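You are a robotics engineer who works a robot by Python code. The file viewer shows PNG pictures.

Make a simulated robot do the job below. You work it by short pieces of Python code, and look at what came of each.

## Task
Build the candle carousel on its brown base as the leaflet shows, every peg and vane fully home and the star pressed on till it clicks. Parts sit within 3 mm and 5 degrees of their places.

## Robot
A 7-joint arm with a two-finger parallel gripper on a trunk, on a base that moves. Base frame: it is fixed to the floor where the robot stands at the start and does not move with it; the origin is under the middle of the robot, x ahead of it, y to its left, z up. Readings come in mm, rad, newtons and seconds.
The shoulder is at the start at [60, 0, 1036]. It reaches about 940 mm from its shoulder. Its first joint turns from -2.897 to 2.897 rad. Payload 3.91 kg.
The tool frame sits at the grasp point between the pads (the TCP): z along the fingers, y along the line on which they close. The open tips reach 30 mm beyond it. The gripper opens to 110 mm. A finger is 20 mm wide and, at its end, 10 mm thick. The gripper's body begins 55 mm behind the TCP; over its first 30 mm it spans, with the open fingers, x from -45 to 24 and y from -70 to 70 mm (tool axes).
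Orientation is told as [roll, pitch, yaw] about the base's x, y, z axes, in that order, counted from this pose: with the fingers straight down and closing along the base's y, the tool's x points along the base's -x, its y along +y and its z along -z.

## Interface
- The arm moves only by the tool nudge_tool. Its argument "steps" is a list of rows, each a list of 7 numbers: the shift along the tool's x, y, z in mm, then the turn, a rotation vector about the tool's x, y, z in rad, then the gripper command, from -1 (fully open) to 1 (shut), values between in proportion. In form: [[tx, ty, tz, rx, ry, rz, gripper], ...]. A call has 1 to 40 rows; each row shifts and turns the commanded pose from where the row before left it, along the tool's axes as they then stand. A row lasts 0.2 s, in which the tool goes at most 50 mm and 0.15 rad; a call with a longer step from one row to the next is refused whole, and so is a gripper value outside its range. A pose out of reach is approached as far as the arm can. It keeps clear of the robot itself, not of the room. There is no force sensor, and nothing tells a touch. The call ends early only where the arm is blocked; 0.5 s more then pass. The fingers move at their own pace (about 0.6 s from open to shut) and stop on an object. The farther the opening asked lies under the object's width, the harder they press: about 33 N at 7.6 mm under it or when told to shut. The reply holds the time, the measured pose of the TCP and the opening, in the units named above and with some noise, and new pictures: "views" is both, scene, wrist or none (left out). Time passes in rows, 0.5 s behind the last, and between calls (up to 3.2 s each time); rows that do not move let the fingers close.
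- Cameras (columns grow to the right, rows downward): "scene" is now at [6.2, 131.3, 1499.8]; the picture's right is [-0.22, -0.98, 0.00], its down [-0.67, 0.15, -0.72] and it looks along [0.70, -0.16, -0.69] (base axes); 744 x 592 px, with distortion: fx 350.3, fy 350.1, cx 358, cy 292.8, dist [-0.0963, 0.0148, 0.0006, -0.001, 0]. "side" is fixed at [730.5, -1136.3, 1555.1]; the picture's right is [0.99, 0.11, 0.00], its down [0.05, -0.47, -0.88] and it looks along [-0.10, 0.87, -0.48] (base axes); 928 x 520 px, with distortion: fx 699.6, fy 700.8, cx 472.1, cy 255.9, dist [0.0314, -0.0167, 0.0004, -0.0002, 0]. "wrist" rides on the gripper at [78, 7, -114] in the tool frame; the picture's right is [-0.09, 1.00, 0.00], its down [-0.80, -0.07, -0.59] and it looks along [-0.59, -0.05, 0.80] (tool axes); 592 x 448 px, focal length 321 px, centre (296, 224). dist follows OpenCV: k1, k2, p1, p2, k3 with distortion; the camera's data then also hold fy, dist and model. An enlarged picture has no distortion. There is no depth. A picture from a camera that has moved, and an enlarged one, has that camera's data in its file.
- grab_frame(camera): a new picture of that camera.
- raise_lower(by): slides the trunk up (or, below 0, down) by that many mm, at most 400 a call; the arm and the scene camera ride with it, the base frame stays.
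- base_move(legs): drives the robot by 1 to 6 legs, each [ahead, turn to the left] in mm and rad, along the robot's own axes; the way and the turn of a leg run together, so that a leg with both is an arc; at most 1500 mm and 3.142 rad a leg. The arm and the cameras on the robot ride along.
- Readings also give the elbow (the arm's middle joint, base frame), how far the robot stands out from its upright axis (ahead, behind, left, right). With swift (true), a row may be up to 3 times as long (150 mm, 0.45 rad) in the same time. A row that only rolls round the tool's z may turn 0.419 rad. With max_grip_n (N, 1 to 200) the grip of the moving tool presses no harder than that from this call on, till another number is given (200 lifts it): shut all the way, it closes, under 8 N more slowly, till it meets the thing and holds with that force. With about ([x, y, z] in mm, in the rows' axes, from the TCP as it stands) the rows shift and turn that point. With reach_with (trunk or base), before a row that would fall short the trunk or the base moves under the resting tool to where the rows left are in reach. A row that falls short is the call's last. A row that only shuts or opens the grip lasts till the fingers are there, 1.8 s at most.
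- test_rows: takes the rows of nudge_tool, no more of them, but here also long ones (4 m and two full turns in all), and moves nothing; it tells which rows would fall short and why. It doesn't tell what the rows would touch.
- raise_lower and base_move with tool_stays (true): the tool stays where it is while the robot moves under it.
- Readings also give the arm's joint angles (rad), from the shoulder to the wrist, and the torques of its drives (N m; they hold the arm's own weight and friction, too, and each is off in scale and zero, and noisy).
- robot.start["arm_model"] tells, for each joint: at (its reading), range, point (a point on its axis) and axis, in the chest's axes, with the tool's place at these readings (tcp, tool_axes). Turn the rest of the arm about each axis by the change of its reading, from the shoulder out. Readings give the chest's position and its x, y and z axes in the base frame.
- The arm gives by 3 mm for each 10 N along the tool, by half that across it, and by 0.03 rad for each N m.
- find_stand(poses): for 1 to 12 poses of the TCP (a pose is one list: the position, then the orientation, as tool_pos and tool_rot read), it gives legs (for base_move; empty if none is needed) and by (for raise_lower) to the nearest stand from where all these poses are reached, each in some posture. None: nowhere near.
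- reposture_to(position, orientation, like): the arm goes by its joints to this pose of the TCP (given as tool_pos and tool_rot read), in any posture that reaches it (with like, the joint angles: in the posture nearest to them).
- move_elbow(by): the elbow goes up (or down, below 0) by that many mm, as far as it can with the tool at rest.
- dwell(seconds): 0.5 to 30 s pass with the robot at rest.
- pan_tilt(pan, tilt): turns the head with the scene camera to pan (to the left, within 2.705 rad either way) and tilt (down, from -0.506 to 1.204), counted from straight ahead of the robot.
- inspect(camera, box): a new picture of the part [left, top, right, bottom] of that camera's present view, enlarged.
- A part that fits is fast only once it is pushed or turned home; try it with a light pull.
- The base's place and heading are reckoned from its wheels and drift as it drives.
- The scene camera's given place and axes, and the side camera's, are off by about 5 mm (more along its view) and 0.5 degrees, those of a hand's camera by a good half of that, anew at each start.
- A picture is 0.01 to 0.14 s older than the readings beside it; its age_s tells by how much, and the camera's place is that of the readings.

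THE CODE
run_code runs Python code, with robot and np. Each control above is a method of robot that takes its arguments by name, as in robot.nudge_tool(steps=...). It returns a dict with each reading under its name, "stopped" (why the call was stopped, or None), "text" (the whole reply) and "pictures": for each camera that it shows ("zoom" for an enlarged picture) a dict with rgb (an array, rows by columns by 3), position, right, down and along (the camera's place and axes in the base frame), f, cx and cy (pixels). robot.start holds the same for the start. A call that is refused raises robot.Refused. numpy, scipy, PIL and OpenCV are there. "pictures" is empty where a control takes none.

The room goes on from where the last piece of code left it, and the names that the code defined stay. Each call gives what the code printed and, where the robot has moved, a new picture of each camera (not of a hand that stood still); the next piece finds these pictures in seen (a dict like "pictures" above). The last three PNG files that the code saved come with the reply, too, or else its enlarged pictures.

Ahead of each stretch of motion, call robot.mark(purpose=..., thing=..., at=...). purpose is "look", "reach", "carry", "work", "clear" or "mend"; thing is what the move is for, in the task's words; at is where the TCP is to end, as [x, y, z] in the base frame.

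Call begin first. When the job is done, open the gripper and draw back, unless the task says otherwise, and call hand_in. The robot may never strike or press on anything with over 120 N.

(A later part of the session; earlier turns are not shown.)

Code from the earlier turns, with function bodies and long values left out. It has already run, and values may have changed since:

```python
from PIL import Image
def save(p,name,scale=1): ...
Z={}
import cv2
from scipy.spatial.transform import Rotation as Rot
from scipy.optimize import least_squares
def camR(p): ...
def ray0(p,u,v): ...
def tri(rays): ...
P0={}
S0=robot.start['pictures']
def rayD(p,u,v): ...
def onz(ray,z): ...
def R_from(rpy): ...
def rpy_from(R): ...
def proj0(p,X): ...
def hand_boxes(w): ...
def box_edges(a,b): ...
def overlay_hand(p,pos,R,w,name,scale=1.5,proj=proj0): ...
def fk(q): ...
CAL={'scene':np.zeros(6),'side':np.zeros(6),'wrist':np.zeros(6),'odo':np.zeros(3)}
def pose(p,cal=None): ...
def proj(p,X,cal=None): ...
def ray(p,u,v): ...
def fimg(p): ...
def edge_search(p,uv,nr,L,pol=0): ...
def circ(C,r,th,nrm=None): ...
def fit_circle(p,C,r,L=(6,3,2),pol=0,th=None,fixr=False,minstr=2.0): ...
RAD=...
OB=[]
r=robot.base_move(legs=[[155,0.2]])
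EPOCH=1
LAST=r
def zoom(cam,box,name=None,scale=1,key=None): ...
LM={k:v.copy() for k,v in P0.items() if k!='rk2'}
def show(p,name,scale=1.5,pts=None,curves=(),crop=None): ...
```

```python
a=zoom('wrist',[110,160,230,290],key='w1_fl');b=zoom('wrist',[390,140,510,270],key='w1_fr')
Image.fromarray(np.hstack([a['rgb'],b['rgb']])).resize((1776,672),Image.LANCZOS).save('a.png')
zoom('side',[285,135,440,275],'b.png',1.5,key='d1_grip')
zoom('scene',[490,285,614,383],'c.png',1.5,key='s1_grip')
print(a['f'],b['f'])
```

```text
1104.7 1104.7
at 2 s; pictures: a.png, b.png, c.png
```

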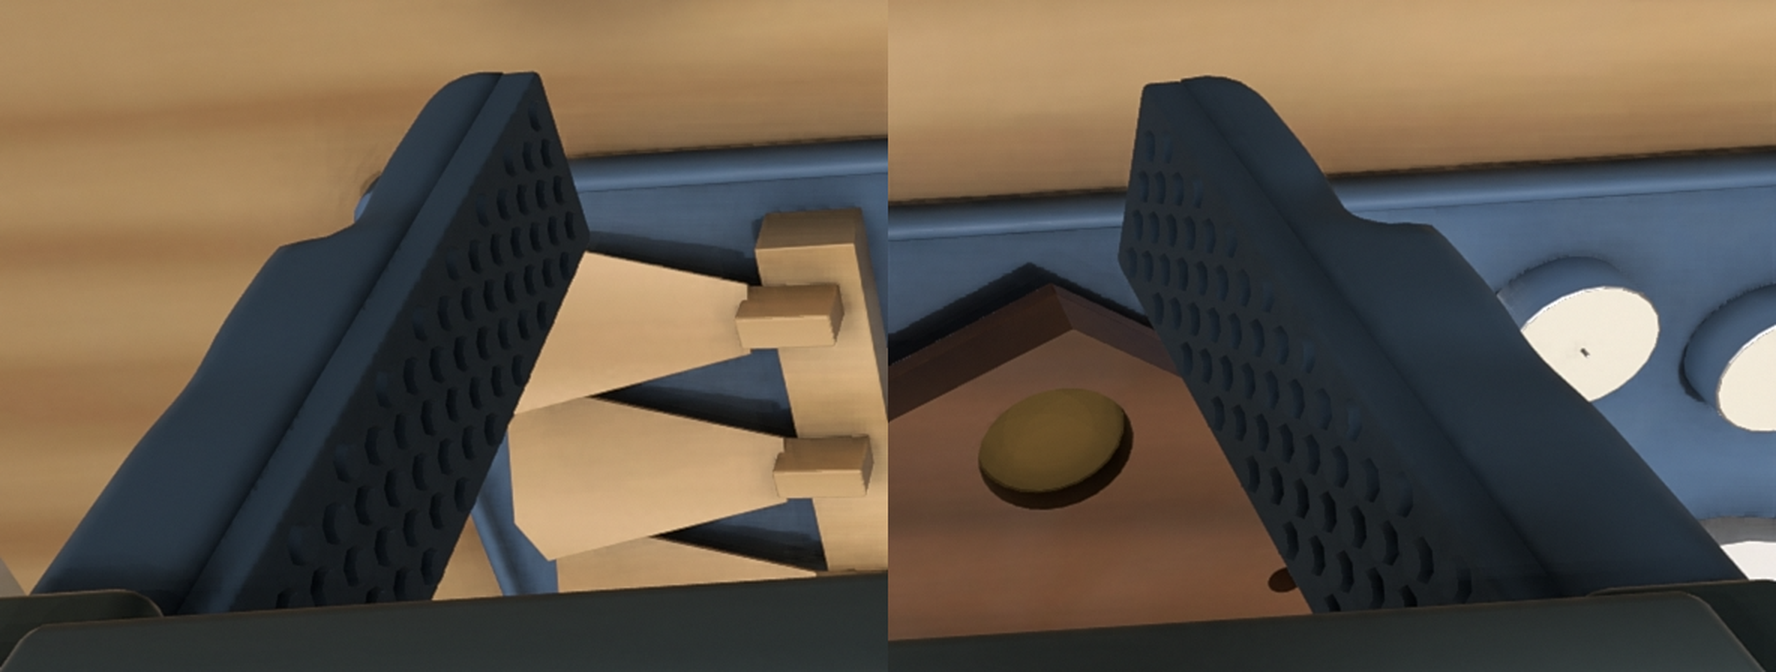

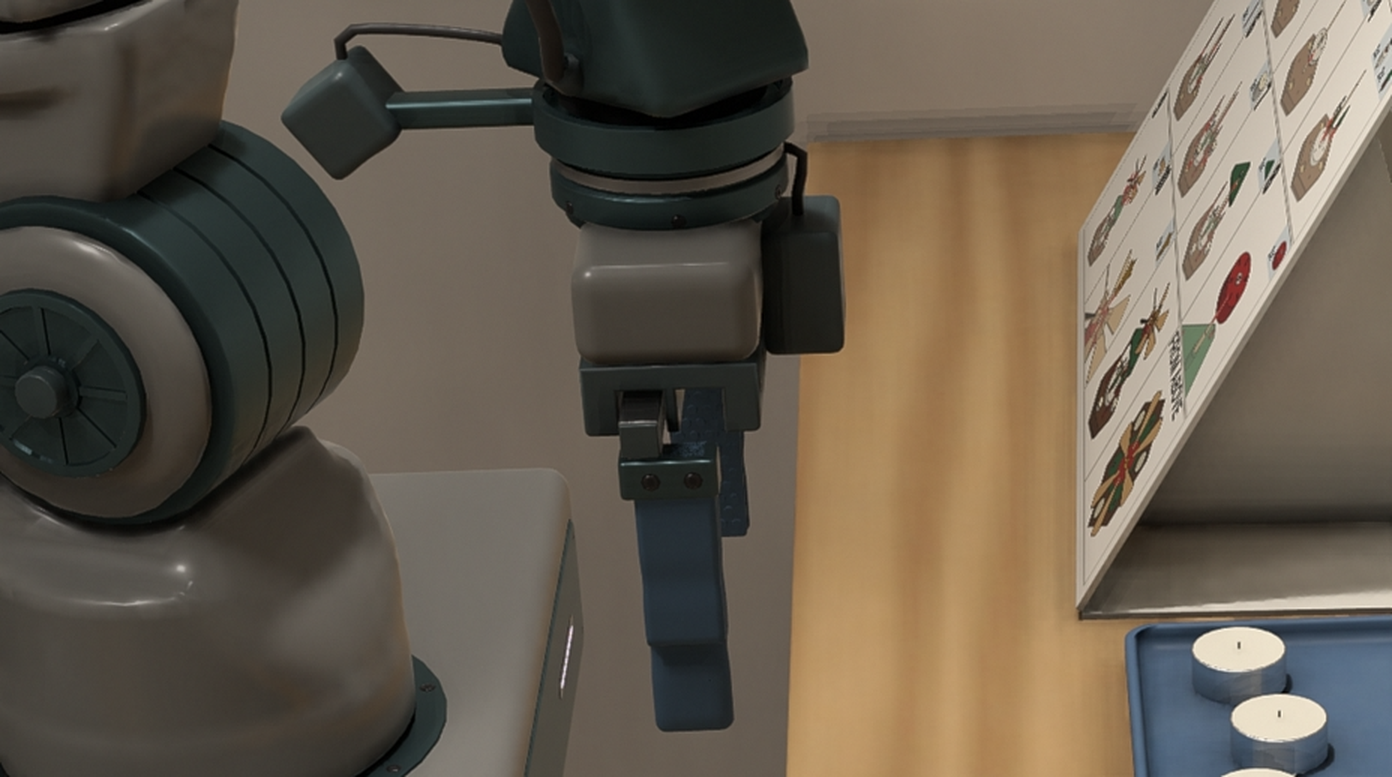

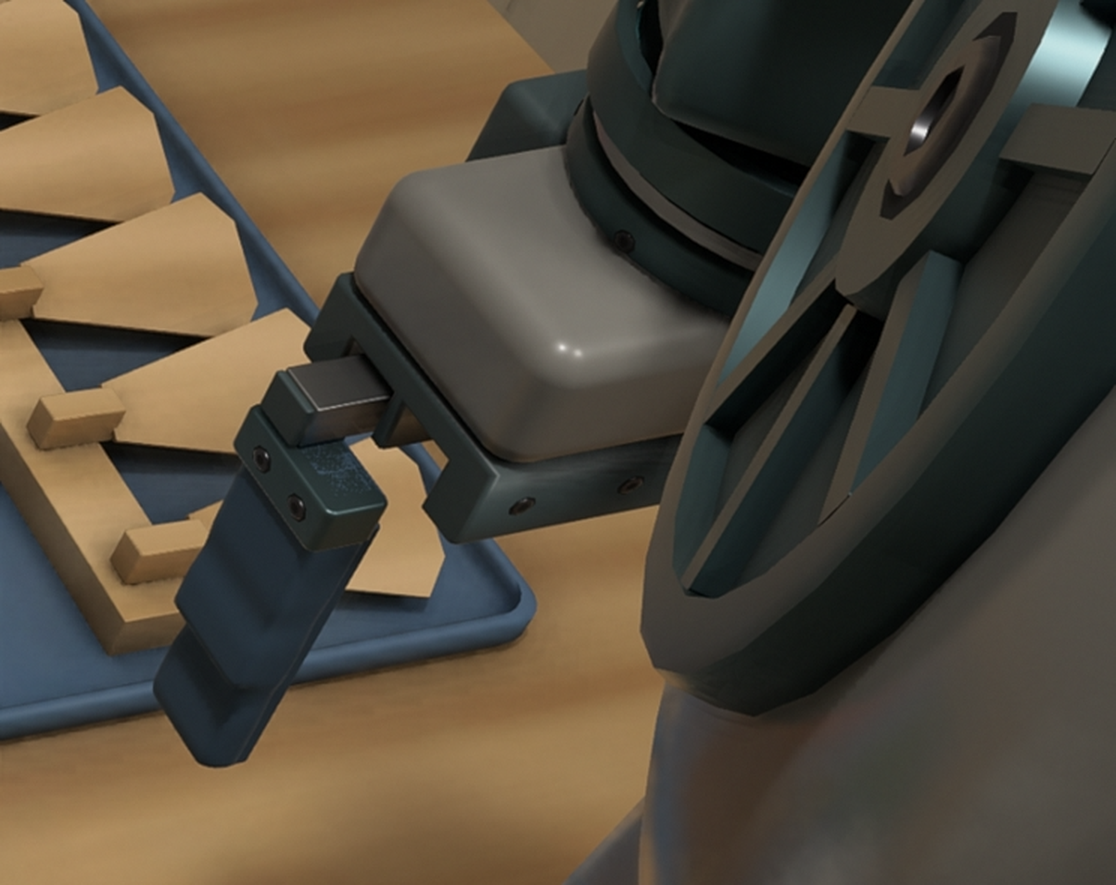

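```python
TG=[]  # samples of given wrist camera in the tool frame
def add_tg(r,pw):
    R=R_from(r['tool_rot']);TG.append((R.T@(np.array(pw['position'])-r['tool_pos']),R.T@camR(pw)))
add_tg(robot.start,S0['wrist']);add_tg(LAST,Z['w1_base'])
def tg():
    return np.mean([a for a,b in TG],0),Rot.from_matrix([b for a,b in TG]).mean().as_matrix()
def tool_of(pw):
    t,Q=tg();R=camR(pw)@Q.T;return np.array(pw['position'])-R@t,R
print([a for a,b in TG])
def addob(k,p,u,v,sg=1.0,scale=1.0):
    uv=(np.array([u,v])+0.5)/scale
    if k in RAD:
        f=fit_circle(p,onz(ray(p,*uv),LM[k][2]),RAD[k],L=(5,3,2),pol=POL(k))
        print(k,p['name'],f['uv']-uv,round(f['r'],2),round(f['mad'],2),round(f['inl'],2));uv=f['uv'];sg=0.25
    OB.append((k,p,uv,sg))
POL=lambda k:-1 if k=='hub' else (0 if k[0]=='w' else 1)
RAD.update(c0=4.62,hA=4.62,hB=4.62,hC=4.62,w1=19.3,w2=19.3,w3=19.3,hub=9,pl=6.25,pl1=3.8,pl2=3.8,pl3=3.8,rf=6.6,rfA=4.9,rfB=4.9,rfC=4.9)
for k,u,v in [('hB',311.5,613),('w3',723,372),('k4',749,189),('k3',81,526)]: addob(k,Z['w1_base'],u,v,1,1.6)
for k,u,v in [('vrk',657,167),('vrk2',513,177),('vrk2b',526,124)]: addob(k,Z['w1_vane'],u,v,2,1.6)
for k,u,v in [('c0',566,428),('hA',483,233),('hB',845,495),('hC',371,576),('w1',766,276),('w2',264,357),('w3',673,681),('hub',306,62),('k4',725,798),('k3',1018,538),('k2',846,216),('rfB',31,239)]: addob(k,Z['s1_base'],u,v,1,1.5)
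addob('ca3',Z['s1_base'],158,843,2,1.5)
addob('ca3',Z['w1_fr'],1583-888,351,2,1.5)
TOB=[] # (tool point, wrist picture giving the tool pose, picture, uv, sigma px)
pw=Z['w1_base']
for X,n,u,v,sg in [((10,-55,30),'w1_fl',539,72,2),((-10,-55,30),'w1_fl',590,238,2),((10,55,30),'w1_fr',255,85,2),((-10,55,30),'w1_fr',230,262,2),
   ((-10,55,30),'d1_grip',748,535,2),((0,-63,30),'d1_grip',695,730,2),((10,55,30),'s1_grip',247,762,2.5)]:
    TOB.append((np.array(X,float),pw,Z[n],(np.array([u,v])+.5)/1.5,sg))
PLANES=[['c0','hA','hB','hC','w1','w2','w3'],['rfA','rfB','rfC'],['pl1','pl2','pl3'],['sl%d'%i for i in range(6)],['p1top','p2top','p3top']]
def BA(verbose=True):
    keys=list(LM);ix={k:i for i,k in enumerate(keys)}
    groups={}
    for k,p,uv,sg in OB: groups.setdefault(id(p),[p,[],[],[]]);g=groups[id(p)];g[1].append(ix[k]);g[2].append(uv);g[3].append(sg)
    tob=[(tool_of(pw)[1],tool_of(pw)[0],X,p,uv,sg) for X,pw,p,uv,sg in TOB]
    x0=np.r_[CAL['scene'],CAL['side'],CAL['wrist'],CAL['odo'],CAL.get('tool',np.zeros(6)),np.concatenate([LM[k] for k in keys])]
    pr=np.r_[4,4,8,7,7,7, 6,6,9,8,8,8, 2.5,2.5,4,5,5,5, 4,4,5, np.ones(3)*0.8/len(TG)**.5,np.ones(3)*1.0/len(TG)**.5]
    def unpack(x): return {'scene':x[:6],'side':x[6:12],'wrist':x[12:18],'odo':x[18:21],'tool':x[21:27]},x[27:].reshape(-1,3)
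    def res(x,parts=False):
        cal,X=unpack(x);out=[]
        for p,i,uv,sg in groups.values(): out.append(((proj(p,X[i],cal)-uv)/np.array(sg)[:,None]).ravel())
        for R,o,Xt,p,uv,sg in tob:
            Xt=Xt+cal['tool'][:3]+np.cross(cal['tool'][3:]*1e-3,Xt)
            out.append((proj(p,R@Xt+o,cal)[0]-uv)/sg)
        if parts: return out
        for pl in PLANES:
            z=X[[ix[k] for k in pl],2];out.append((z-z.mean())/(0.05 if pl[0]=='c0' else 0.2))
        out.append(x[:27]/pr)
        return np.concatenate(out)
    so=least_squares(res,x0,loss='soft_l1',f_scale=2.0,x_scale='jac')
    cal,X=unpack(so.x);CAL.update(cal)
    for k in keys: LM[k]=X[ix[k]]
    cov=np.linalg.inv(so.jac.T@so.jac);sd=np.sqrt(np.diag(cov));sc,sX=unpack(sd)
    if verbose:
        for k in cal: print(k,cal[k],'+-',sc[k])
        out=res(so.x,True)
        if verbose>1:
          for (p,i,uv,sg),e in zip(groups.values(),out): print(p['name'],len(i),'rms/sig %.2f'%np.sqrt((e**2).mean()),[keys[i[j//2]] for j in np.where(abs(e)>3)[0]])
          print('tool',np.array(out[len(groups):]).ravel())
        print('c0',LM['c0'],sX[ix['c0']],'cost',so.cost)
BA(2)
for k in ['hA','hB','hC','w1','w2','w3','shtop','shsh','hub','pl','rf']: print(k,LM[k])
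```

```text
[array([  77.68,    8.16, -113.59]), array([  78.36,    7.23, -115.41])]
hB w1_base [-0.13  0.29] 4.67 0.05 1.0
w3 w1_base [-0.8   1.84] 19.47 0.1 1.0
c0 s1_base [-0.33  0.22] 4.61 0.03 1.0
hA s1_base [-0.13  0.19] 4.6 0.04 1.0
hB s1_base [-0.18  0.36] 4.63 0.03 1.0
hC s1_base [0.3  0.18] 4.61 0.03 1.0
w1 s1_base [-0.48  0.08] 19.25 0.09 1.0
w2 s1_base [-0.18 -0.71] 19.23 0.08 1.0
w3 s1_base [-0.49 -0.34] 19.24 0.09 1.0
hub s1_base [-0.27 -0.37] 8.98 0.04 1.0
rfB s1_base [0.22 0.28] 4.93 0.07 1.0
scene [ 1.36 -2.66 -0.45  2.21 -3.98 -0.54] +- [1.6  1.48 2.58 1.34 2.2  1.74]
side [0.83 2.22 9.6  3.03 3.76 0.56] +- [2.87 1.29 4.98 0.87 2.29 1.37]
wrist [-3.26 -1.91  0.62 -0.7   2.61 -2.42] +- [0.78 0.67 0.7  1.83 2.93 1.98]
odo [ 4.33  3.49 -3.86] +- [0.9  0.78 0.6 ]
tool [-0.03  0.17 -0.06 -0.06  0.03  0.09] +- [0.55 0.56 0.55 0.7  0.71 0.7 ]
s_base 20 rms/sig 0.33 []
d_base 14 rms/sig 0.28 []
d_rack 16 rms/sig 0.19 []
s_rack 14 rms/sig 0.42 []
d_rack2 5 rms/sig 0.25 []
s_left 9 rms/sig 0.28 []
d_left 8 rms/sig 0.22 []
s_vane 5 rms/sig 0.70 []
d_vane 5 rms/sig 0.32 []
w1_base 4 rms/sig 0.60 []
w1_vane 3 rms/sig 0.58 []
s1_base 13 rms/sig 0.27 []
w1_fr 1 rms/sig 0.34 []
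tool [-0.25 -0.93  1.2   1.56 -0.27 -1.82 -0.66  1.16 -0.31  0.02  0.07 -0.6   0.15 -0.13]
c0 [700.25  -4.01 843.85] [1.45 1.29 1.27] cost 22.19596231470495
hA [776.11   9.97 843.85]
hB [674.5  -76.67 843.85]
hC [650.15  54.67 843.85]
w1 [756.77 -70.23 843.84]
w2 [729.29  77.96 843.83]
w3 [614.66 -19.82 843.83]
shtop [ 951.05  -59.07 1019.66]
shsh [951.18 -59.12 987.37]
hub [867.67  54.6  829.64]
pl [695.6  206.29 835.46]
rf [829.57 215.91 831.49]
at 2 s; pictures: none, as the robot has not moved
```

```python
def sil_pts(p,A,B,r,ts):
    """silhouette points of a cylinder A-B; returns uv, normals for both sides"""
    o,R=pose(p);a=(B-A)/np.linalg.norm(B-A);X=A+np.outer(ts,B-A)
    w=o-A;w=w-a*(w@a);D=np.linalg.norm(w);w/=D;s=np.cross(a,w)
    c=r/D;sn=np.sqrt(1-c*c);U=[];N=[]
    for sg in (1,-1):
        Y=X+r*(c*w+sg*sn*s);uv=proj(p,Y);t=proj(p,Y+a)-uv
        n=np.c_[t[:,1],-t[:,0]];n/=np.linalg.norm(n,axis=1)[:,None]
        n*=np.sign(((uv-proj(p,X))*n).sum(1))[:,None];U.append(uv);N.append(n)
    return np.vstack(U),np.vstack(N)
def fit_cyl(pics,A,B,r,L=(8,3,2),vertical=False,fixr=False,n=40,verbose=True,minstr=1.5):
    A=np.array(A,float);B=np.array(B,float);ts=np.linspace(0,1,n)
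    def mk(x):
        return A+[x[0],x[1],0],B+([x[0],x[1],0] if vertical else [x[2],x[3],0]),(r if fixr else r+x[4])
    for Li in L:
        D=[]
        for p in pics:
            uv,nr=sil_pts(p,A,B,r,ts);off,st=edge_search(p,uv,nr,Li);D.append((p,uv+nr*off[:,None],nr,st>minstr))
        def res(x,parts=False):
            a,b,rr=mk(x);o=[((sil_pts(p,a,b,rr,ts)[0]-E)*nr).sum(1)[ok] for p,E,nr,ok in D]
            return o if parts else np.r_[np.concatenate(o),x*0.02]
        so=least_squares(res,np.zeros(5),loss='cauchy',f_scale=0.5);A,B,r=mk(so.x)
    if verbose: print('  cyl',A,B,'d=%.2f'%(2*r),[(p['name'],round(float(np.median(e)),2),round(float(np.median(abs(e))),2),int((abs(e)<1).sum())) for p,e in zip(pics,res(np.zeros(5),True)) if len(e)])
    return A,B,r
def at(k,z): return np.r_[LM[k][:2],z]
zb=LM['c0'][2]
pics=[Z[k] for k in('s_rack','s1_rack','d_rack','d_rack2')]
print('shaft');fit_cyl(pics,at('shsh',zb+5),at('shsh',zb+135),6)
fit_cyl(pics[:3],at('shsh',zb+150),at('shsh',zb+170),4.2)
for k in ('p1top','p2top','p3top'):
    fit_cyl(pics[:3],at(k,zb+10),at(k,zb+70),8)
fit_cyl(pics[:3],at('p3top',zb+103),at('p3top',zb+109),4.2,vertical=True)
for k in ('t1top','t2top','sntop'):
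    fit_cyl([pics[0],pics[1],pics[3]],at(k,zb-16),at(k,zb-8),11 if k[0]=='t' else 12.5,vertical=True,L=(5,3,2))
for k in LM: print(k,LM[k],round(LM[k][2]-zb,1))
show(Z['s1_rack'],'a.png',1.5,LM)
```

```text
shaft
  cyl [951.07 -59.08 848.85] [951.13 -59.13 978.85] d=11.75 [('s_rack', -0.04, 0.14, 78), ('s1_rack', -0.09, 0.16, 75), ('d_rack', 0.05, 0.08, 58), ('d_rack2', -0.05, 0.16, 14)]
  cyl [951.13 -59.1  993.85] [ 951.16  -59.1  1013.85] d=7.89 [('s_rack', -0.07, 0.09, 80), ('s1_rack', -0.07, 0.08, 80), ('d_rack', 0.06, 0.08, 76)]
  cyl [922.93  92.49 853.85] [923.01  92.54 913.85] d=15.52 [('s_rack', 0.01, 0.04, 80), ('s1_rack', 0.0, 0.03, 80), ('d_rack', -0.03, 0.06, 80)]
  cyl [932.26  41.96 853.85] [932.4   41.98 913.85] d=15.52 [('s_rack', 0.01, 0.04, 80), ('s1_rack', -0.01, 0.04, 80), ('d_rack', -0.02, 0.1, 80)]
  cyl [941.56  -8.58 853.85] [941.79  -8.58 913.85] d=15.52 [('s_rack', 0.05, 0.06, 80), ('s1_rack', 0.06, 0.06, 80), ('d_rack', -0.08, 0.13, 80)]
  cyl [941.78  -8.55 946.85] [941.78  -8.55 952.85] d=8.72 [('s_rack', 0.04, 0.06, 80), ('s1_rack', 0.05, 0.09, 78), ('d_rack', -0.01, 0.04, 80)]
  cyl [ 960.51 -109.81  827.85] [ 960.51 -109.81  835.85] d=21.67 [('s_rack', -0.05, 0.11, 80), ('s1_rack', -0.1, 0.1, 80), ('d_rack2', 0.08, 0.16, 70)]
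  cyl [ 979.21 -210.97  827.85] [ 979.21 -210.97  835.85] d=21.69 [('s_rack', -0.01, 0.15, 80), ('s1_rack', -0.05, 0.15, 80), ('d_rack2', 0.03, 0.06, 76)]
  cyl [ 970.7  -159.88  827.85] [ 970.7  -159.88  835.85] d=23.27 [('s_rack', 0.19, 0.25, 77), ('s1_rack', -0.15, 0.18, 76), ('d_rack2', 0.01, 0.18, 65)]
c0 [700.25  -4.01 843.85] 0.0
hA [776.11   9.97 843.85] 0.0
hB [674.5  -76.67 843.85] 0.0
hC [650.15  54.67 843.85] 0.0
w1 [756.77 -70.23 843.84] -0.0
w2 [729.29  77.96 843.83] -0.0
w3 [614.66 -19.82 843.83] -0.0
k1 [821.62  17.55 843.92] 0.1
k2 [780.35 -98.5  843.96] 0.1
k3 [ 658.96 -120.3   843.54] -0.3
k4 [578.82 -26.74 843.72] -0.1
k5 [620.13  89.38 843.95] 0.1
k6 [741.34 112.44 843.22] -0.6
hub [867.67  54.6  829.64] -14.2
sl0 [896.73  60.77 827.99] -15.9
sl1 [887.52  32.57 828.02] -15.8
sl2 [858.61  26.38 828.01] -15.8
sl3 [838.75  48.28 827.98] -15.9
sl4 [847.63  76.7  827.99] -15.9
sl5 [876.6   82.76 827.97] -15.9
p1top [922.72  92.35 957.49] 113.6
p2top [932.1   41.96 957.5 ] 113.7
p3top [941.49  -8.52 957.5 ] 113.6
shtop [ 951.05  -59.07 1019.66] 175.8
p1sh [923.17  92.46 943.68] 99.8
p2sh [932.37  41.92 943.98] 100.1
p3sh [941.83  -8.73 943.79] 99.9
shsh [951.18 -59.12 987.37] 143.5
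t1top [ 960.61 -109.66  886.71] 42.9
t2top [ 979.31 -210.81  886.85] 43.0
sntop [ 969.82 -160.35  864.18] 20.3
rk1 [ 968.75 -231.97  825.19] -18.7
rk1b [ 969.54 -231.87  808.76] -35.1
rk3 [905.81 107.33 825.23] -18.6
pl [695.6  206.29 835.46] -8.4
pl1 [719.36 178.44 819.99] -23.9
pl2 [659.6  199.63 820.  ] -23.8
pl3 [707.96 240.76 819.95] -23.9
rf [829.57 215.91 831.49] -12.4
rfA [905.36 229.88 816.02] -27.8
rfB [803.82 143.28 816.05] -27.8
rfC [779.47 274.49 816.03] -27.8
ca3 [582.16 114.11 824.3 ] -19.5
vrk [ 616.78 -213.33  825.53] -18.3
vrk2 [ 621.4  -238.4   825.74] -18.1
vrk2b [ 621.75 -239.26  809.31] -34.5
v1tip [ 628.5  -310.15  818.83] -25.0
v1tip2 [ 671.03 -303.63  843.41] -0.4
at 2 s; pictures: a.png
```

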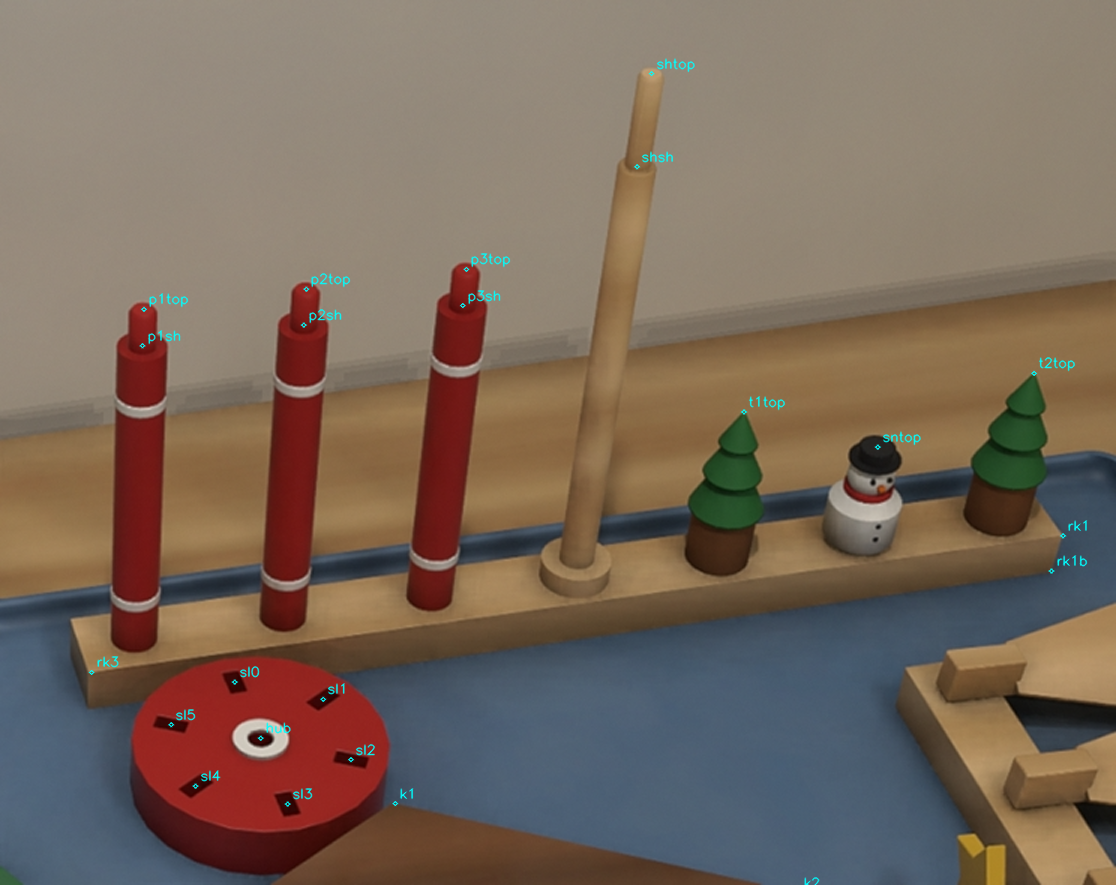

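```python
from scipy.spatial.transform import Slerp
from scipy.ndimage import uniform_filter1d
UP=np.array([0,0,1.]);rad=np.radians
def frame():
    global C0,ANG,U,V,zb
    C0=LM['c0'].copy();zb=C0[2]
    a=[np.arctan2(*(LM[k]-C0)[1::-1])-rad(d) for k,d in dict(hA=0,hB=-120,hC=120,w1=-60,w2=60,w3=-180).items()]
    ANG=np.mean(a);U=np.array([np.cos(ANG),np.sin(ANG),0]);V=np.cross(UP,U)
frame();print(np.degrees(ANG))
def W(u,v,z=0): return C0+U*u+V*v+UP*z
def T(X): d=np.array(X)-C0;return np.array([d@U,d@V,d@UP])
def Rt(az,tilt):
    """az: heading of the fingers' lean, degrees from the tray's u axis; camera on the near side"""
    return R_from([0,-rad(tilt),ANG+rad(az)])
def tcp(G,R,d=20,x=0): return np.array(G)-R@np.array([x,0,d])
# ---- obstacles as point clouds
def pc_cyl(r,z0,z1,s=2.5,r1=None):
    r1=r if r1 is None else r1;P=[]
    for z in np.linspace(z0,z1,max(2,int((z1-z0)/s)+1)):
        rr=r+(r1-r)*(z-z0)/(z1-z0);th=np.linspace(0,2*np.pi,max(6,int(2*np.pi*rr/s)),endpoint=False);P.append(np.c_[rr*np.cos(th),rr*np.sin(th),z+0*th])
    for rr in np.arange(0,r1,s*1.5):
        th=np.linspace(0,2*np.pi,max(1,int(2*np.pi*rr/s/1.5)),endpoint=False);P.append(np.c_[rr*np.cos(th),rr*np.sin(th),z1+0*th])
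    return np.vstack(P)
def pc_poly(pts,s=3):
    pts=np.array(pts,float);c=pts.mean(0);P=[]
    for i in range(len(pts)):
        a,b=pts[i],pts[(i+1)%len(pts)];m=int(max(np.linalg.norm(a-c),np.linalg.norm(b-c))/s)+2
        for t in np.linspace(0,1,m):
            A=c+(a-c)*t;B=c+(b-c)*t;P.append(A+np.outer(np.linspace(0,1,int(np.linalg.norm(B-A)/s)+2),B-A))
    return np.vstack(P)
def ngon(r,z,angs): return [[r*np.cos(rad(a)),r*np.sin(rad(a)),z] for a in angs]
SH={'shaft':np.vstack([pc_cyl(11.5,0,8),pc_cyl(5.9,8,162),pc_cyl(4,162,194.3)]),
 'post':np.vstack([pc_cyl(8.2,0,118.5),pc_cyl(4.4,118.5,132.2)]),
 'tree':np.vstack([pc_cyl(10.9,0,20),pc_cyl(12.7,20,61.5,r1=0.5),pc_cyl(10,34,35)]),
 'snow':np.vstack([pc_cyl(12.7,0,20),pc_cyl(9,20,39)]),
 'plate':np.vstack([pc_cyl(54,0,11.8),pc_cyl(11,11.8,27.3)]),
 'candle':pc_cyl(18.7,0,15),
 'roof':np.vstack([pc_poly(ngon(93,7.8,[-8,8,112,128,232,248])),pc_poly(ngon(93,0,[-8,8,112,128,232,248])),pc_cyl(13,7.8,23.3)]),
 'hub':pc_cyl(41,0,19.7),
 'star':np.vstack([pc_cyl(9,0,18),pc_poly([[-19,-3,18],[19,-3,18],[19,-3,42],[0,-3,54],[-19,-3,42]]),pc_poly([[-19,3,18],[19,3,18],[19,3,42],[0,3,54],[-19,3,42]])]),
 # vane: origin under the block's inner end, x outward
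 'vane':np.vstack([pc_poly([[0,-5,12],[24,-5,12],[24,5,12],[0,5,12]],2),pc_poly([[0,-5,0],[24,-5,0],[24,5,0],[0,5,0]],2),pc_poly([[24,-8,2],[88,-21,-6],[98,-13,-1],[98,13,14],[88,21,18.5],[24,8,11]])]),
 'base':np.vstack([pc_poly(ngon(123,0,range(0,360,60)),4),pc_poly(ngon(123,-20,range(0,360,60)),8)])}
PARTS={}
def place(name,shape,X,yaw=0): PARTS[name]=(shape,np.array(X,float),Rot.from_euler('z',ANG+rad(yaw)).as_matrix())
def layout():
    ZR=zb-18.5;ZT=zb-35.6
    place('base','base',C0);place('shaft','shaft',at('shsh',ZR))
    for i in (1,2,3): place('post%d'%i,'post',at('p%dtop'%i,ZR))
    place('tree1','tree',at('t1top',ZR));place('tree2','tree',at('t2top',ZR));place('snow','snow',at('sntop',ZR))
    place('plate','plate',at('pl',ZT));place('roof','roof',at('rf',ZT));place('hub','hub',at('hub',ZT))
layout();ZT=zb-35.6
for i,(u,v) in enumerate([(317,383),(342,375)]):
    place('cand%d'%(i+1),'candle',np.r_[onz(rayD(seen['scene'],u,v),zb-20)[:2]+[2,2],ZT])
place('cand3','candle',at('ca3',ZT))
Xs=tri([ray(Z['s_vane'],264/1.5,430/1.5),ray(Z['d_vane'],1020/1.5,236/1.5)]);print('star',T(Xs[0]),Xs[1]);place('star','star',np.r_[Xs[0][:2],ZT])
for nm,a,b in [('v1',(597,648),(193,283)),('v4',(358,362),(1031,244))]:
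    Xv=tri([ray(Z['s_vane'],a[0]/1.5+2,a[1]/1.5+4),ray(Z['d_vane'],b[0]/1.5,b[1]/1.5)]);print(nm,T(Xv[0]),Xv[1])
for k in PARTS: print(k,T(PARTS[k][1]))
print(T(LM['vrk']),T(LM['vrk2']),T(LM['v1tip']),T(LM['v1tip2']))
```

```text
10.47594212608487
star [  56.18 -165.07  -24.16] [np.float64(0.9890782063499648), np.float64(0.9890782063499177)]
v1 [-103.49 -196.27   -2.03] [np.float64(1.1332320209490891), np.float64(1.1332320209492406)]
v4 [  50.17 -196.97   -2.02] [np.float64(0.3697812694472266), np.float64(0.3697812694471569)]
base [0. 0. 0.]
shaft [236.73 -99.82 -18.5 ]
post1 [236.28  54.3  -18.5 ]
post2 [236.34   3.04 -18.5 ]
post3 [236.4 -48.3 -18.5]
tree1 [ 236.81 -151.23  -18.5 ]
tree2 [ 236.8  -254.09  -18.5 ]
snow [ 236.64 -202.75  -18.5 ]
plate [ 33.66 207.64 -35.6 ]
roof [167.15 192.74 -35.6 ]
hub [175.28  27.19 -35.6 ]
cand1 [-96.   253.59 -35.6 ]
cand2 [-86.84 195.82 -35.6 ]
cand3 [-94.65 137.62 -35.6 ]
star [  56.18 -165.07  -35.6 ]
[-120.14 -190.65  -18.32] [-120.16 -216.15  -18.11] [-126.23 -287.99  -25.02] [ -83.21 -289.31   -0.43]
at 2 s; pictures: none, as the robot has not moved
```

```python
SH['vane']=np.vstack([pc_poly([[0,-5,16.5],[25,-5,16.5],[25,5,16.5],[0,5,16.5]],2),pc_poly([[0,-5,0],[25,-5,0],[25,5,0],[0,5,0]],2),pc_poly([[0,-5,8],[25,-5,8],[25,5,8],[0,5,8]],2),pc_poly([[24,-8,2],[92,-23,-7],[100,-14,-2],[100,14,14],[92,21,19],[24,8,11]])])
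for i in range(6): place('vane%d'%(i+1),'vane',W(-103.5+51.3*i,-196.5,-18.5),-90)
FIX={'tray':np.array([W(u,v,-35.6) for u in np.arange(-150,280,6) for v in np.arange(-320,300,6)]),
 'rack':np.array([W(u,v,-18.5) for u in np.arange(224,250,3) for v in np.arange(-272,72,3)]),
 'vrack':np.array([W(u,v,-18.5) for u in np.arange(-120,171,3) for v in np.arange(-216,-190,3)]),
 'leaflet':np.array([W(-170+170*t,v,-40+265*t) for t in np.linspace(0,1,40) for v in np.arange(315,500,8)]),
 'wall':np.array([W(375,v,z) for z in np.arange(-30,400,15) for v in np.arange(-400,400,15)])}
def hand_boxes(w):
    B=[]
    for s in (1,-1):
        a,b=sorted([s*w/2,s*(w/2+10)]);B.append(('tip',(-10,a,3),(10,b,30)))
        a,b=sorted([s*w/2,s*(w/2+15)]);B.append(('fing',(-12,a,-65),(12,b,3)))
    B+=[('body',(-24,-55,-103),(24,55,-55)),('box',(-45,-18,-102),(-24,18,-58)),('ring',(-36,-36,-240),(36,36,-103)),('cam',(68,-9,-136),(100,23,-104)),('brk',(30,-3,-130),(70,16,-115))]
    return B
def sdf_box(P,a,b):
    q=np.maximum(np.array(a)-P,P-np.array(b));return np.linalg.norm(np.maximum(q,0),axis=1)+np.minimum(q.max(1),0)
def clouds(skip=()):
    D={k:SH[s]@R.T+X for k,(s,X,R) in PARTS.items() if k not in skip};D.update({k:v for k,v in FIX.items() if k not in skip});return D
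from scipy.spatial import cKDTree
HELD=None  # (name, position in tool, rotation in tool)
def clearance(poses,skip=(),lim=12):
    if HELD: skip=tuple(skip)+(HELD[0],)
    D=clouds(skip);worst={}
    if HELD:
        s=PARTS[HELD[0]][0];hp=SH[s]@HELD[2].T+HELD[1];tree=cKDTree(hp)
    for i,(p,R,w) in enumerate(poses):
        for k,P in D.items():
            Q=(P-p)@R;Q=Q[(abs(Q)<[200,200,270]).all(1)]
            if not len(Q): continue
            for n,a,b in hand_boxes(w):
                d=sdf_box(Q,a,b).min()
                if d<worst.get((k,n),(lim,))[0]: worst[(k,n)]=(round(d,1),i)
            if HELD:
                d=tree.query(Q,distance_upper_bound=lim)[0].min()
                if d<worst.get((k,'held'),(lim,))[0]: worst[(k,'held')]=(round(d,1),i)
    return {'%s/%s'%k:(float(v[0]),v[1]) for k,v in worst.items()}
CUR={}
def sync(r=None,keep=False):
    pw=robot.grab_frame(camera='wrist')['pictures']['wrist']
    if r is not None: add_tg(r,pw);CUR['r']=r;CUR['wmeas']=r['gripper_width']
    CUR['pw']=pw;CUR['p'],CUR['R']=tool_true(pw)
def tool_true(pw):
    o,R=tool_of(pw);c=CAL.get('tool',np.zeros(6));return o+R@c[:3],R@Rot.from_rotvec(c[3:]*1e-3).as_matrix()
def plan(wps,T=0.4,start=None):
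    """wps: list of (pos,R,width,speed mm/s); returns poses every 0.2 s"""
    p,R,w=start or (CUR['p'],CUR['R'],CUR['w']);dt=0.01
    P=[p];Q=[Rot.from_matrix(R).as_quat()];Wd=[w]
    for p1,R1,w1,v in wps:
        p1=np.array(p1,float);R1=R if R1 is None else R1;w1=w if w1 is None else w1
        rv=Rot.from_matrix(R1@R.T).as_rotvec()
        vert=abs((R.T@rv)[2])>0.98*np.linalg.norm(rv)
        dur=max(np.linalg.norm(p1-p)/v,np.linalg.norm(rv)/0.72,dt);n=int(np.ceil(dur/dt));s=np.arange(1,n+1)/n
        P+=list(p+np.outer(s,p1-p));Q+=list((Rot.from_rotvec(np.outer(s,rv))*Rot.from_matrix(R)).as_quat());Wd+=list(w+s*(w1-w))
        p,R,w=p1,R1,w1
    Q=np.array(Q)
    for i in range(1,len(Q)):
        if Q[i]@Q[i-1]<0: Q[i]*=-1
    A=np.c_[P,Q,Wd];m=max(1,int(T/dt))
    A=np.vstack([np.repeat(A[:1],m,0),A,np.repeat(A[-1:],m,0)])
    A=np.array([np.convolve(A[:,j],np.ones(m)/m,'valid') for j in range(8)]).T[1:]
    n=max(1,int(np.ceil((len(A)-2)*dt/0.2-0.1)));idx=np.linspace(0,len(A)-1,n+1)[1:]
    A=np.array([np.interp(idx,np.arange(len(A)),A[:,j]) for j in range(8)]).T
    return [(a[:3],Rot.from_quat(a[3:7]).as_matrix(),a[7]) for a in A]
def to_rows(poses,start=None):
    p,R=start or (CUR['p'],CUR['R']);rows=[]
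    for p1,R1,w in poses:
        rows.append([float(x) for x in np.r_[R.T@(p1-p),Rot.from_matrix(R.T@R1).as_rotvec(),np.clip(1-w/55,-1,1)]]);p,R=p1,R1
    return rows
def run(poses,**kw):
    rows=to_rows(poses);r=robot.nudge_tool(steps=rows,views='none',**kw)
    CUR['w']=poses[-1][2];CUR['goal']=poses[-1];sync(r)
    e=CUR['p']-poses[-1][0];er=Rot.from_matrix(CUR['R']@poses[-1][1].T).as_rotvec()*1e3
    print('t',r['time'],'rows',len(rows),'stop',r['stopped'],'TCP(uvz)',T(CUR['p']),'err',np.array([e@U,e@V,e[2]]),'rot mrad',np.array([er@U,er@V,er[2]]),'w',r['gripper_width'],'q',np.array(r['joint angles']),'chest z',r['chest position'][2])
    if r['stopped']: print(r['text'])
    return r
def check(poses,skip=(),lim=12):
    print('rows',len(poses),'clear',clearance(poses,skip,lim))
    try: print(robot.test_rows(steps=to_rows(poses))['text'])
    except robot.Refused as e: print('refused',e)
CUR['w']=110;sync()
Rs=Rt(0,45);Gs=at('shsh',zb+55)
pre=tcp(Gs-U*45+UP*10,Rs)
mid=(CUR['p']+pre)/2+UP*15
Rm=Slerp([0,1],Rot.from_matrix([CUR['R'],Rs]))(0.5).as_matrix()
print(T(CUR['p']),T(mid),T(pre))
ps=plan([(mid,Rm,70,220),(pre,Rs,36,200),(tcp(Gs,Rs),Rs,36,100)]);check(ps,lim=25)
```

```text
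[-268.65 -116.35  220.99] [ -45.53 -108.09  165.07] [177.58 -99.82  79.14]
rows 16 clear {'shaft/tip': (12.2, 14), 'shaft/fing': (12.4, 15), 'post3/tip': (15.3, 14), 'post3/fing': (10.8, 15), 'shaft/box': (17.5, 15), 'tree1/tip': (21.5, 15)}
every row is in reach
at 2 s; pictures: scene, wrist, side
```

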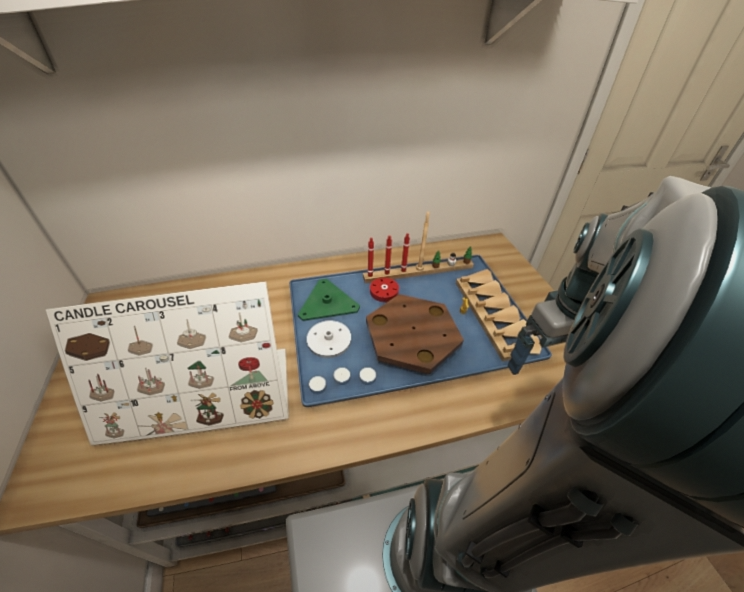

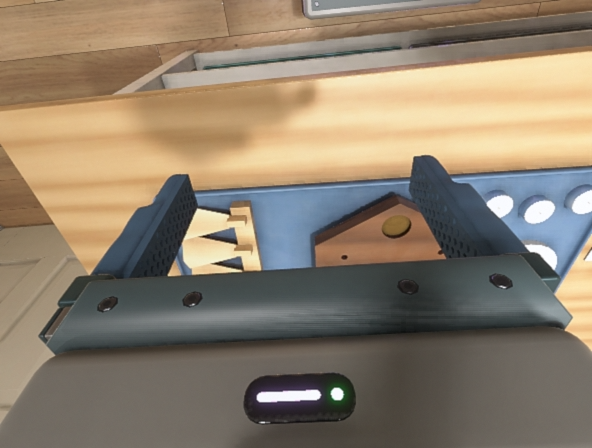

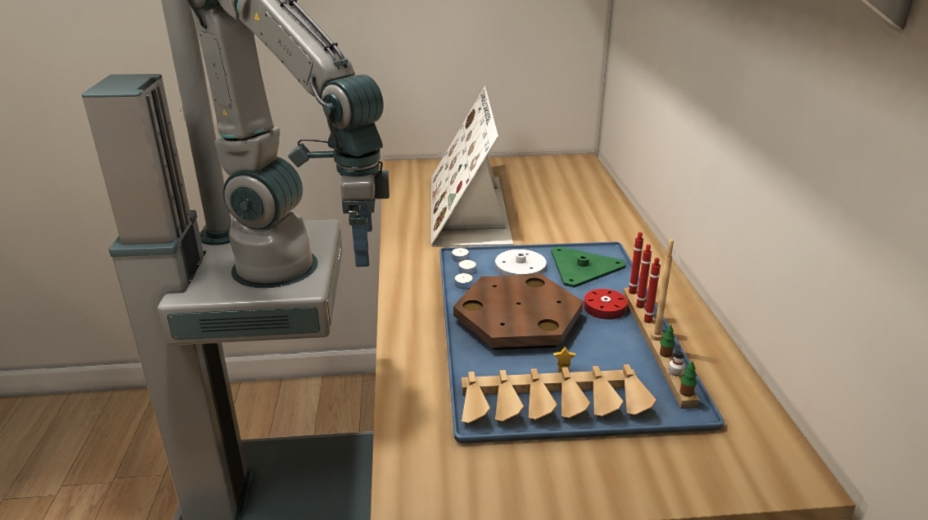

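```python
robot.mark(purpose='reach',thing='the spindle (step 2)',at=list(map(float,tcp(Gs,Rs))))
r=run(plan([(mid,Rm,70,220)]))
def fullpic(cam):
    p=robot.grab_frame(camera=cam)['pictures'][cam];p['cam']=cam;p['epoch']=EPOCH;p['name']=cam;return p
def projD(p,X):
    o,R=pose(p);c=(np.atleast_2d(X)-o)@R
    K=np.array([[p['f'],0,p['cx']],[0,p.get('fy',p['f']),p['cy']],[0,0,1]])
    return cv2.projectPoints(c,np.zeros(3),np.zeros(3),K,np.array(p.get('dist',np.zeros(5)),float))[0][:,0],c[:,2]
SZ={'scene':(744,592),'side':(928,520),'wrist':(592,448)}
def zat(cam,X,k=6,name=None,scale=1.5,key=None,full=None):
    p=full or fullpic(cam);uv,d=projD(p,X);uv=uv.mean(0);Wd,H=SZ[cam];w,h=Wd/k,H/k
    if d.min()<0 or not(0<uv[0]<Wd and 0<uv[1]<H): return None
    x=np.clip(uv[0]-w/2,0,Wd-w);y=np.clip(uv[1]-h/2,0,H-h)
    return zoom(cam,[x,y,x+w,y+h],name,scale,key)
def autoobs(cam,keys,k=5,L=(14,6,3,2),add=True,full=None):
    full=full or fullpic(cam);done=set()
    for key in keys:
        if key in done: continue
        p=zat(cam,LM[key],k,full=full)
        if p is None: continue
        p['name']='%s_%s_%d'%(cam[0],key,len(OB))
        for kk in keys:
            if kk in done: continue
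            uv=proj(p,circ(LM[kk],RAD[kk],np.linspace(0,6.3,12)));H,Wd=p['rgb'].shape[:2]
            if uv.min()<16 or uv[:,0].max()>Wd-16 or uv[:,1].max()>H-16: continue
            f=fit_circle(p,LM[kk],RAD[kk],L=L,pol=POL(kk));done.add(kk)
            good=f is not None and f['inl']>0.8 and abs(f['r']-RAD[kk])<0.3 and f['mad']<0.3
            if f: print(cam,kk,'ok' if good else 'NO',f['C']-LM[kk],round(f['r'],2),round(f['mad'],2),round(f['inl'],2))
            if good and add: OB.append((kk,p,f['uv'],0.3 if cam!='wrist' else max(0.3,p['f']/np.linalg.norm(LM[kk]-p['position'])*0.07)))
    for key in done: pass
autoobs('wrist',['c0','hA','hB','hC','w1','w2','w3','hub','pl','pl1','pl2','pl3','rf','rfA','rfB','rfC'],k=4)
```

```text
t 3.9 rows 8 stop None TCP(uvz) [ -44.42 -106.89  165.07] err [ 1.11  1.19 -0.  ] rot mrad [ 1.66 -1.65  0.32] w 69.9 q [ 0.31  0.24 -0.32  2.05  0.54  0.6  -1.01] chest z 1035.0
wrist c0 ok [1.95 0.23 0.  ] 4.61 0.06 1.0
wrist hA ok [1.21 0.21 0.  ] 4.57 0.04 1.0
wrist hB ok [2.33 0.84 0.  ] 4.63 0.05 1.0
wrist w1 ok [1.59 0.95 0.  ] 19.09 0.11 1.0
wrist w2 ok [ 1.48 -0.6   0.  ] 19.05 0.12 1.0
wrist rfB ok [ 0.8  -0.96  0.  ] 4.9 0.14 1.0
wrist hub NO [ 0.19 -0.09  0.  ] 8.91 0.08 0.64
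wrist rf ok [ 0.19 -1.94  0.  ] 6.46 0.26 1.0
wrist rfA ok [-0.43 -1.78  0.  ] 4.81 0.17 1.0
at 4 s; pictures: scene, wrist, side, 061_zoom.png, 062_zoom.png, 063_zoom.png
```

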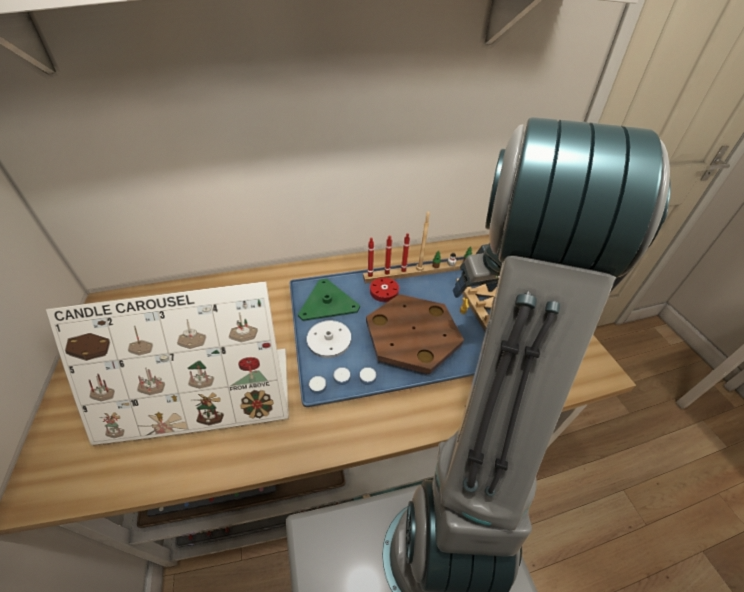

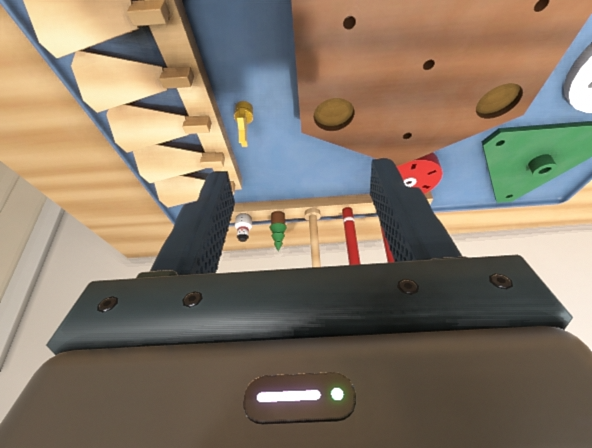

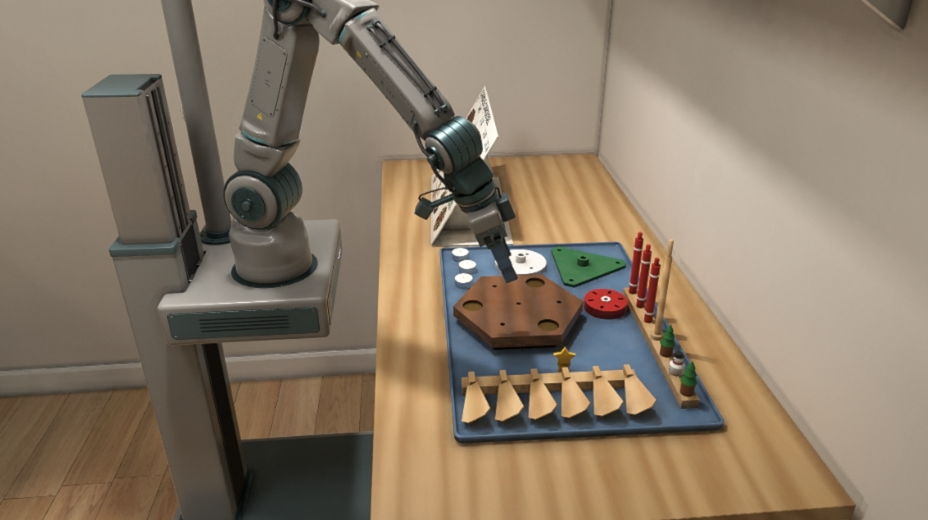

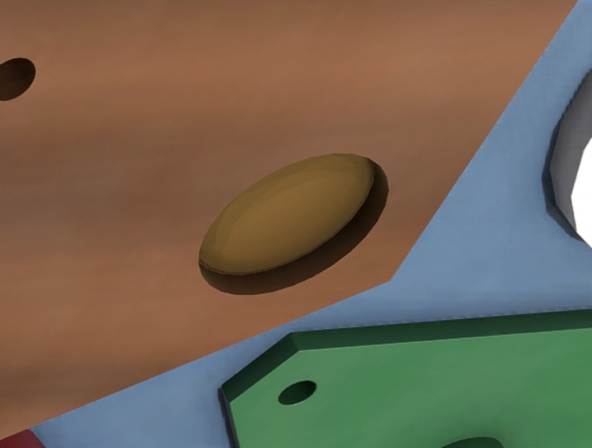

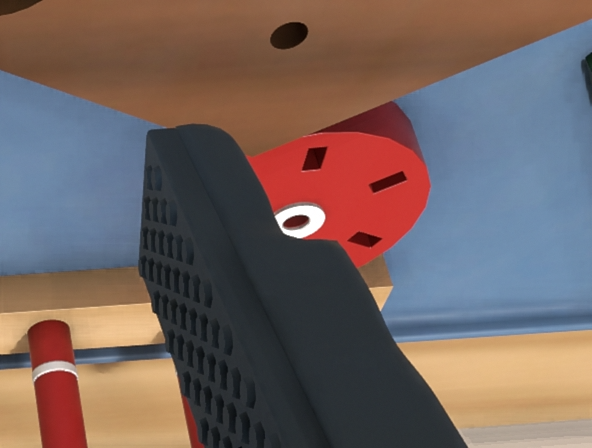

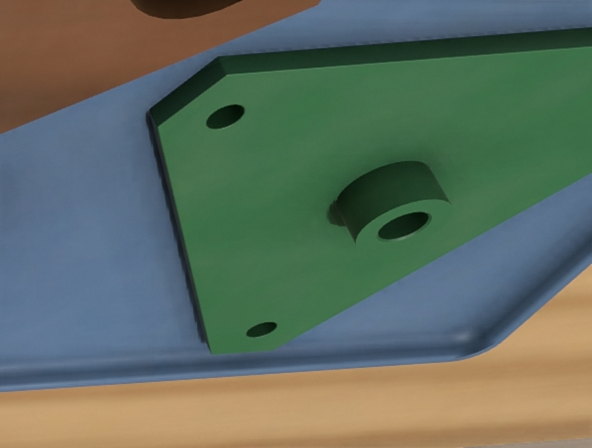

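```python
def nopic(): Image.new('RGB',(8,8)).save('n.png')
Z['w2_fl']=zoom('wrist',[185,150,284,225]);Z['w2_fr']=zoom('wrist',[335,145,434,220])
Z['w2_star']=zoom('wrist',[170,85,280,170]);Z['w2_vane']=zoom('wrist',[40,0,240,150])
Image.fromarray(np.hstack([Z['w2_fl']['rgb'],Z['w2_fr']['rgb']])).save('a.png')
Image.fromarray(np.hstack([Z['w2_star']['rgb'],Z['w2_vane']['rgb']])).save('b.png')
BA(2);frame()
for n,s in(('w2_fl',-1),('w2_fr',1)):
    print(proj(Z[n],np.array([[10,s*35,30],[-10,s*35,30]])@tool_true(Z[n])[1].T+tool_true(Z[n])[0]))
```

```text
scene [-1.84 -4.68 -5.52  1.62 -6.31 -2.26] +- [1.05 1.27 1.25 1.18 1.01 0.74]
side [ 7.16  2.7  -2.49  2.75  1.92 -0.57] +- [1.59 1.24 2.45 0.83 1.06 0.61]
wrist [-3.5  -1.06  0.19 -1.26  4.8  -1.62] +- [0.51 0.66 0.54 1.04 0.68 0.86]
odo [ 2.05  2.45 -3.75] +- [0.45 0.49 0.57]
tool [-1.19  0.1   0.06 -0.02 -0.01  0.05] +- [0.69 0.46 0.44 0.58 0.58 0.57]
s_base 20 rms/sig 0.36 []
d_base 14 rms/sig 0.38 []
d_rack 16 rms/sig 0.20 []
s_rack 14 rms/sig 0.42 []
d_rack2 5 rms/sig 0.25 []
s_left 9 rms/sig 0.31 []
d_left 8 rms/sig 0.21 []
s_vane 5 rms/sig 0.73 []
d_vane 5 rms/sig 0.28 []
w1_base 4 rms/sig 0.95 []
w1_vane 3 rms/sig 0.66 []
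s1_base 13 rms/sig 0.32 []
w1_fr 1 rms/sig 0.73 []
w_c0_117 1 rms/sig 0.25 []
w_hA_118 1 rms/sig 0.28 []
w_hB_119 1 rms/sig 0.58 []
w_w1_120 1 rms/sig 0.33 []
w_w2_121 2 rms/sig 0.41 []
w_rf_123 2 rms/sig 0.24 []
tool [ 0.59 -1.17  1.81  1.2  -0.75 -1.48 -1.24  1.19 -2.   -1.05 -2.14 -2.48  2.36  0.09]
c0 [705.03  -0.73 840.33] [0.88 0.63 1.  ] cost 40.342088593882366
[[260.28 120.69]
 [307.26 323.14]]
[[216.65  83.48]
 [204.   294.67]]
at 4 s; pictures: a.png, b.png
```

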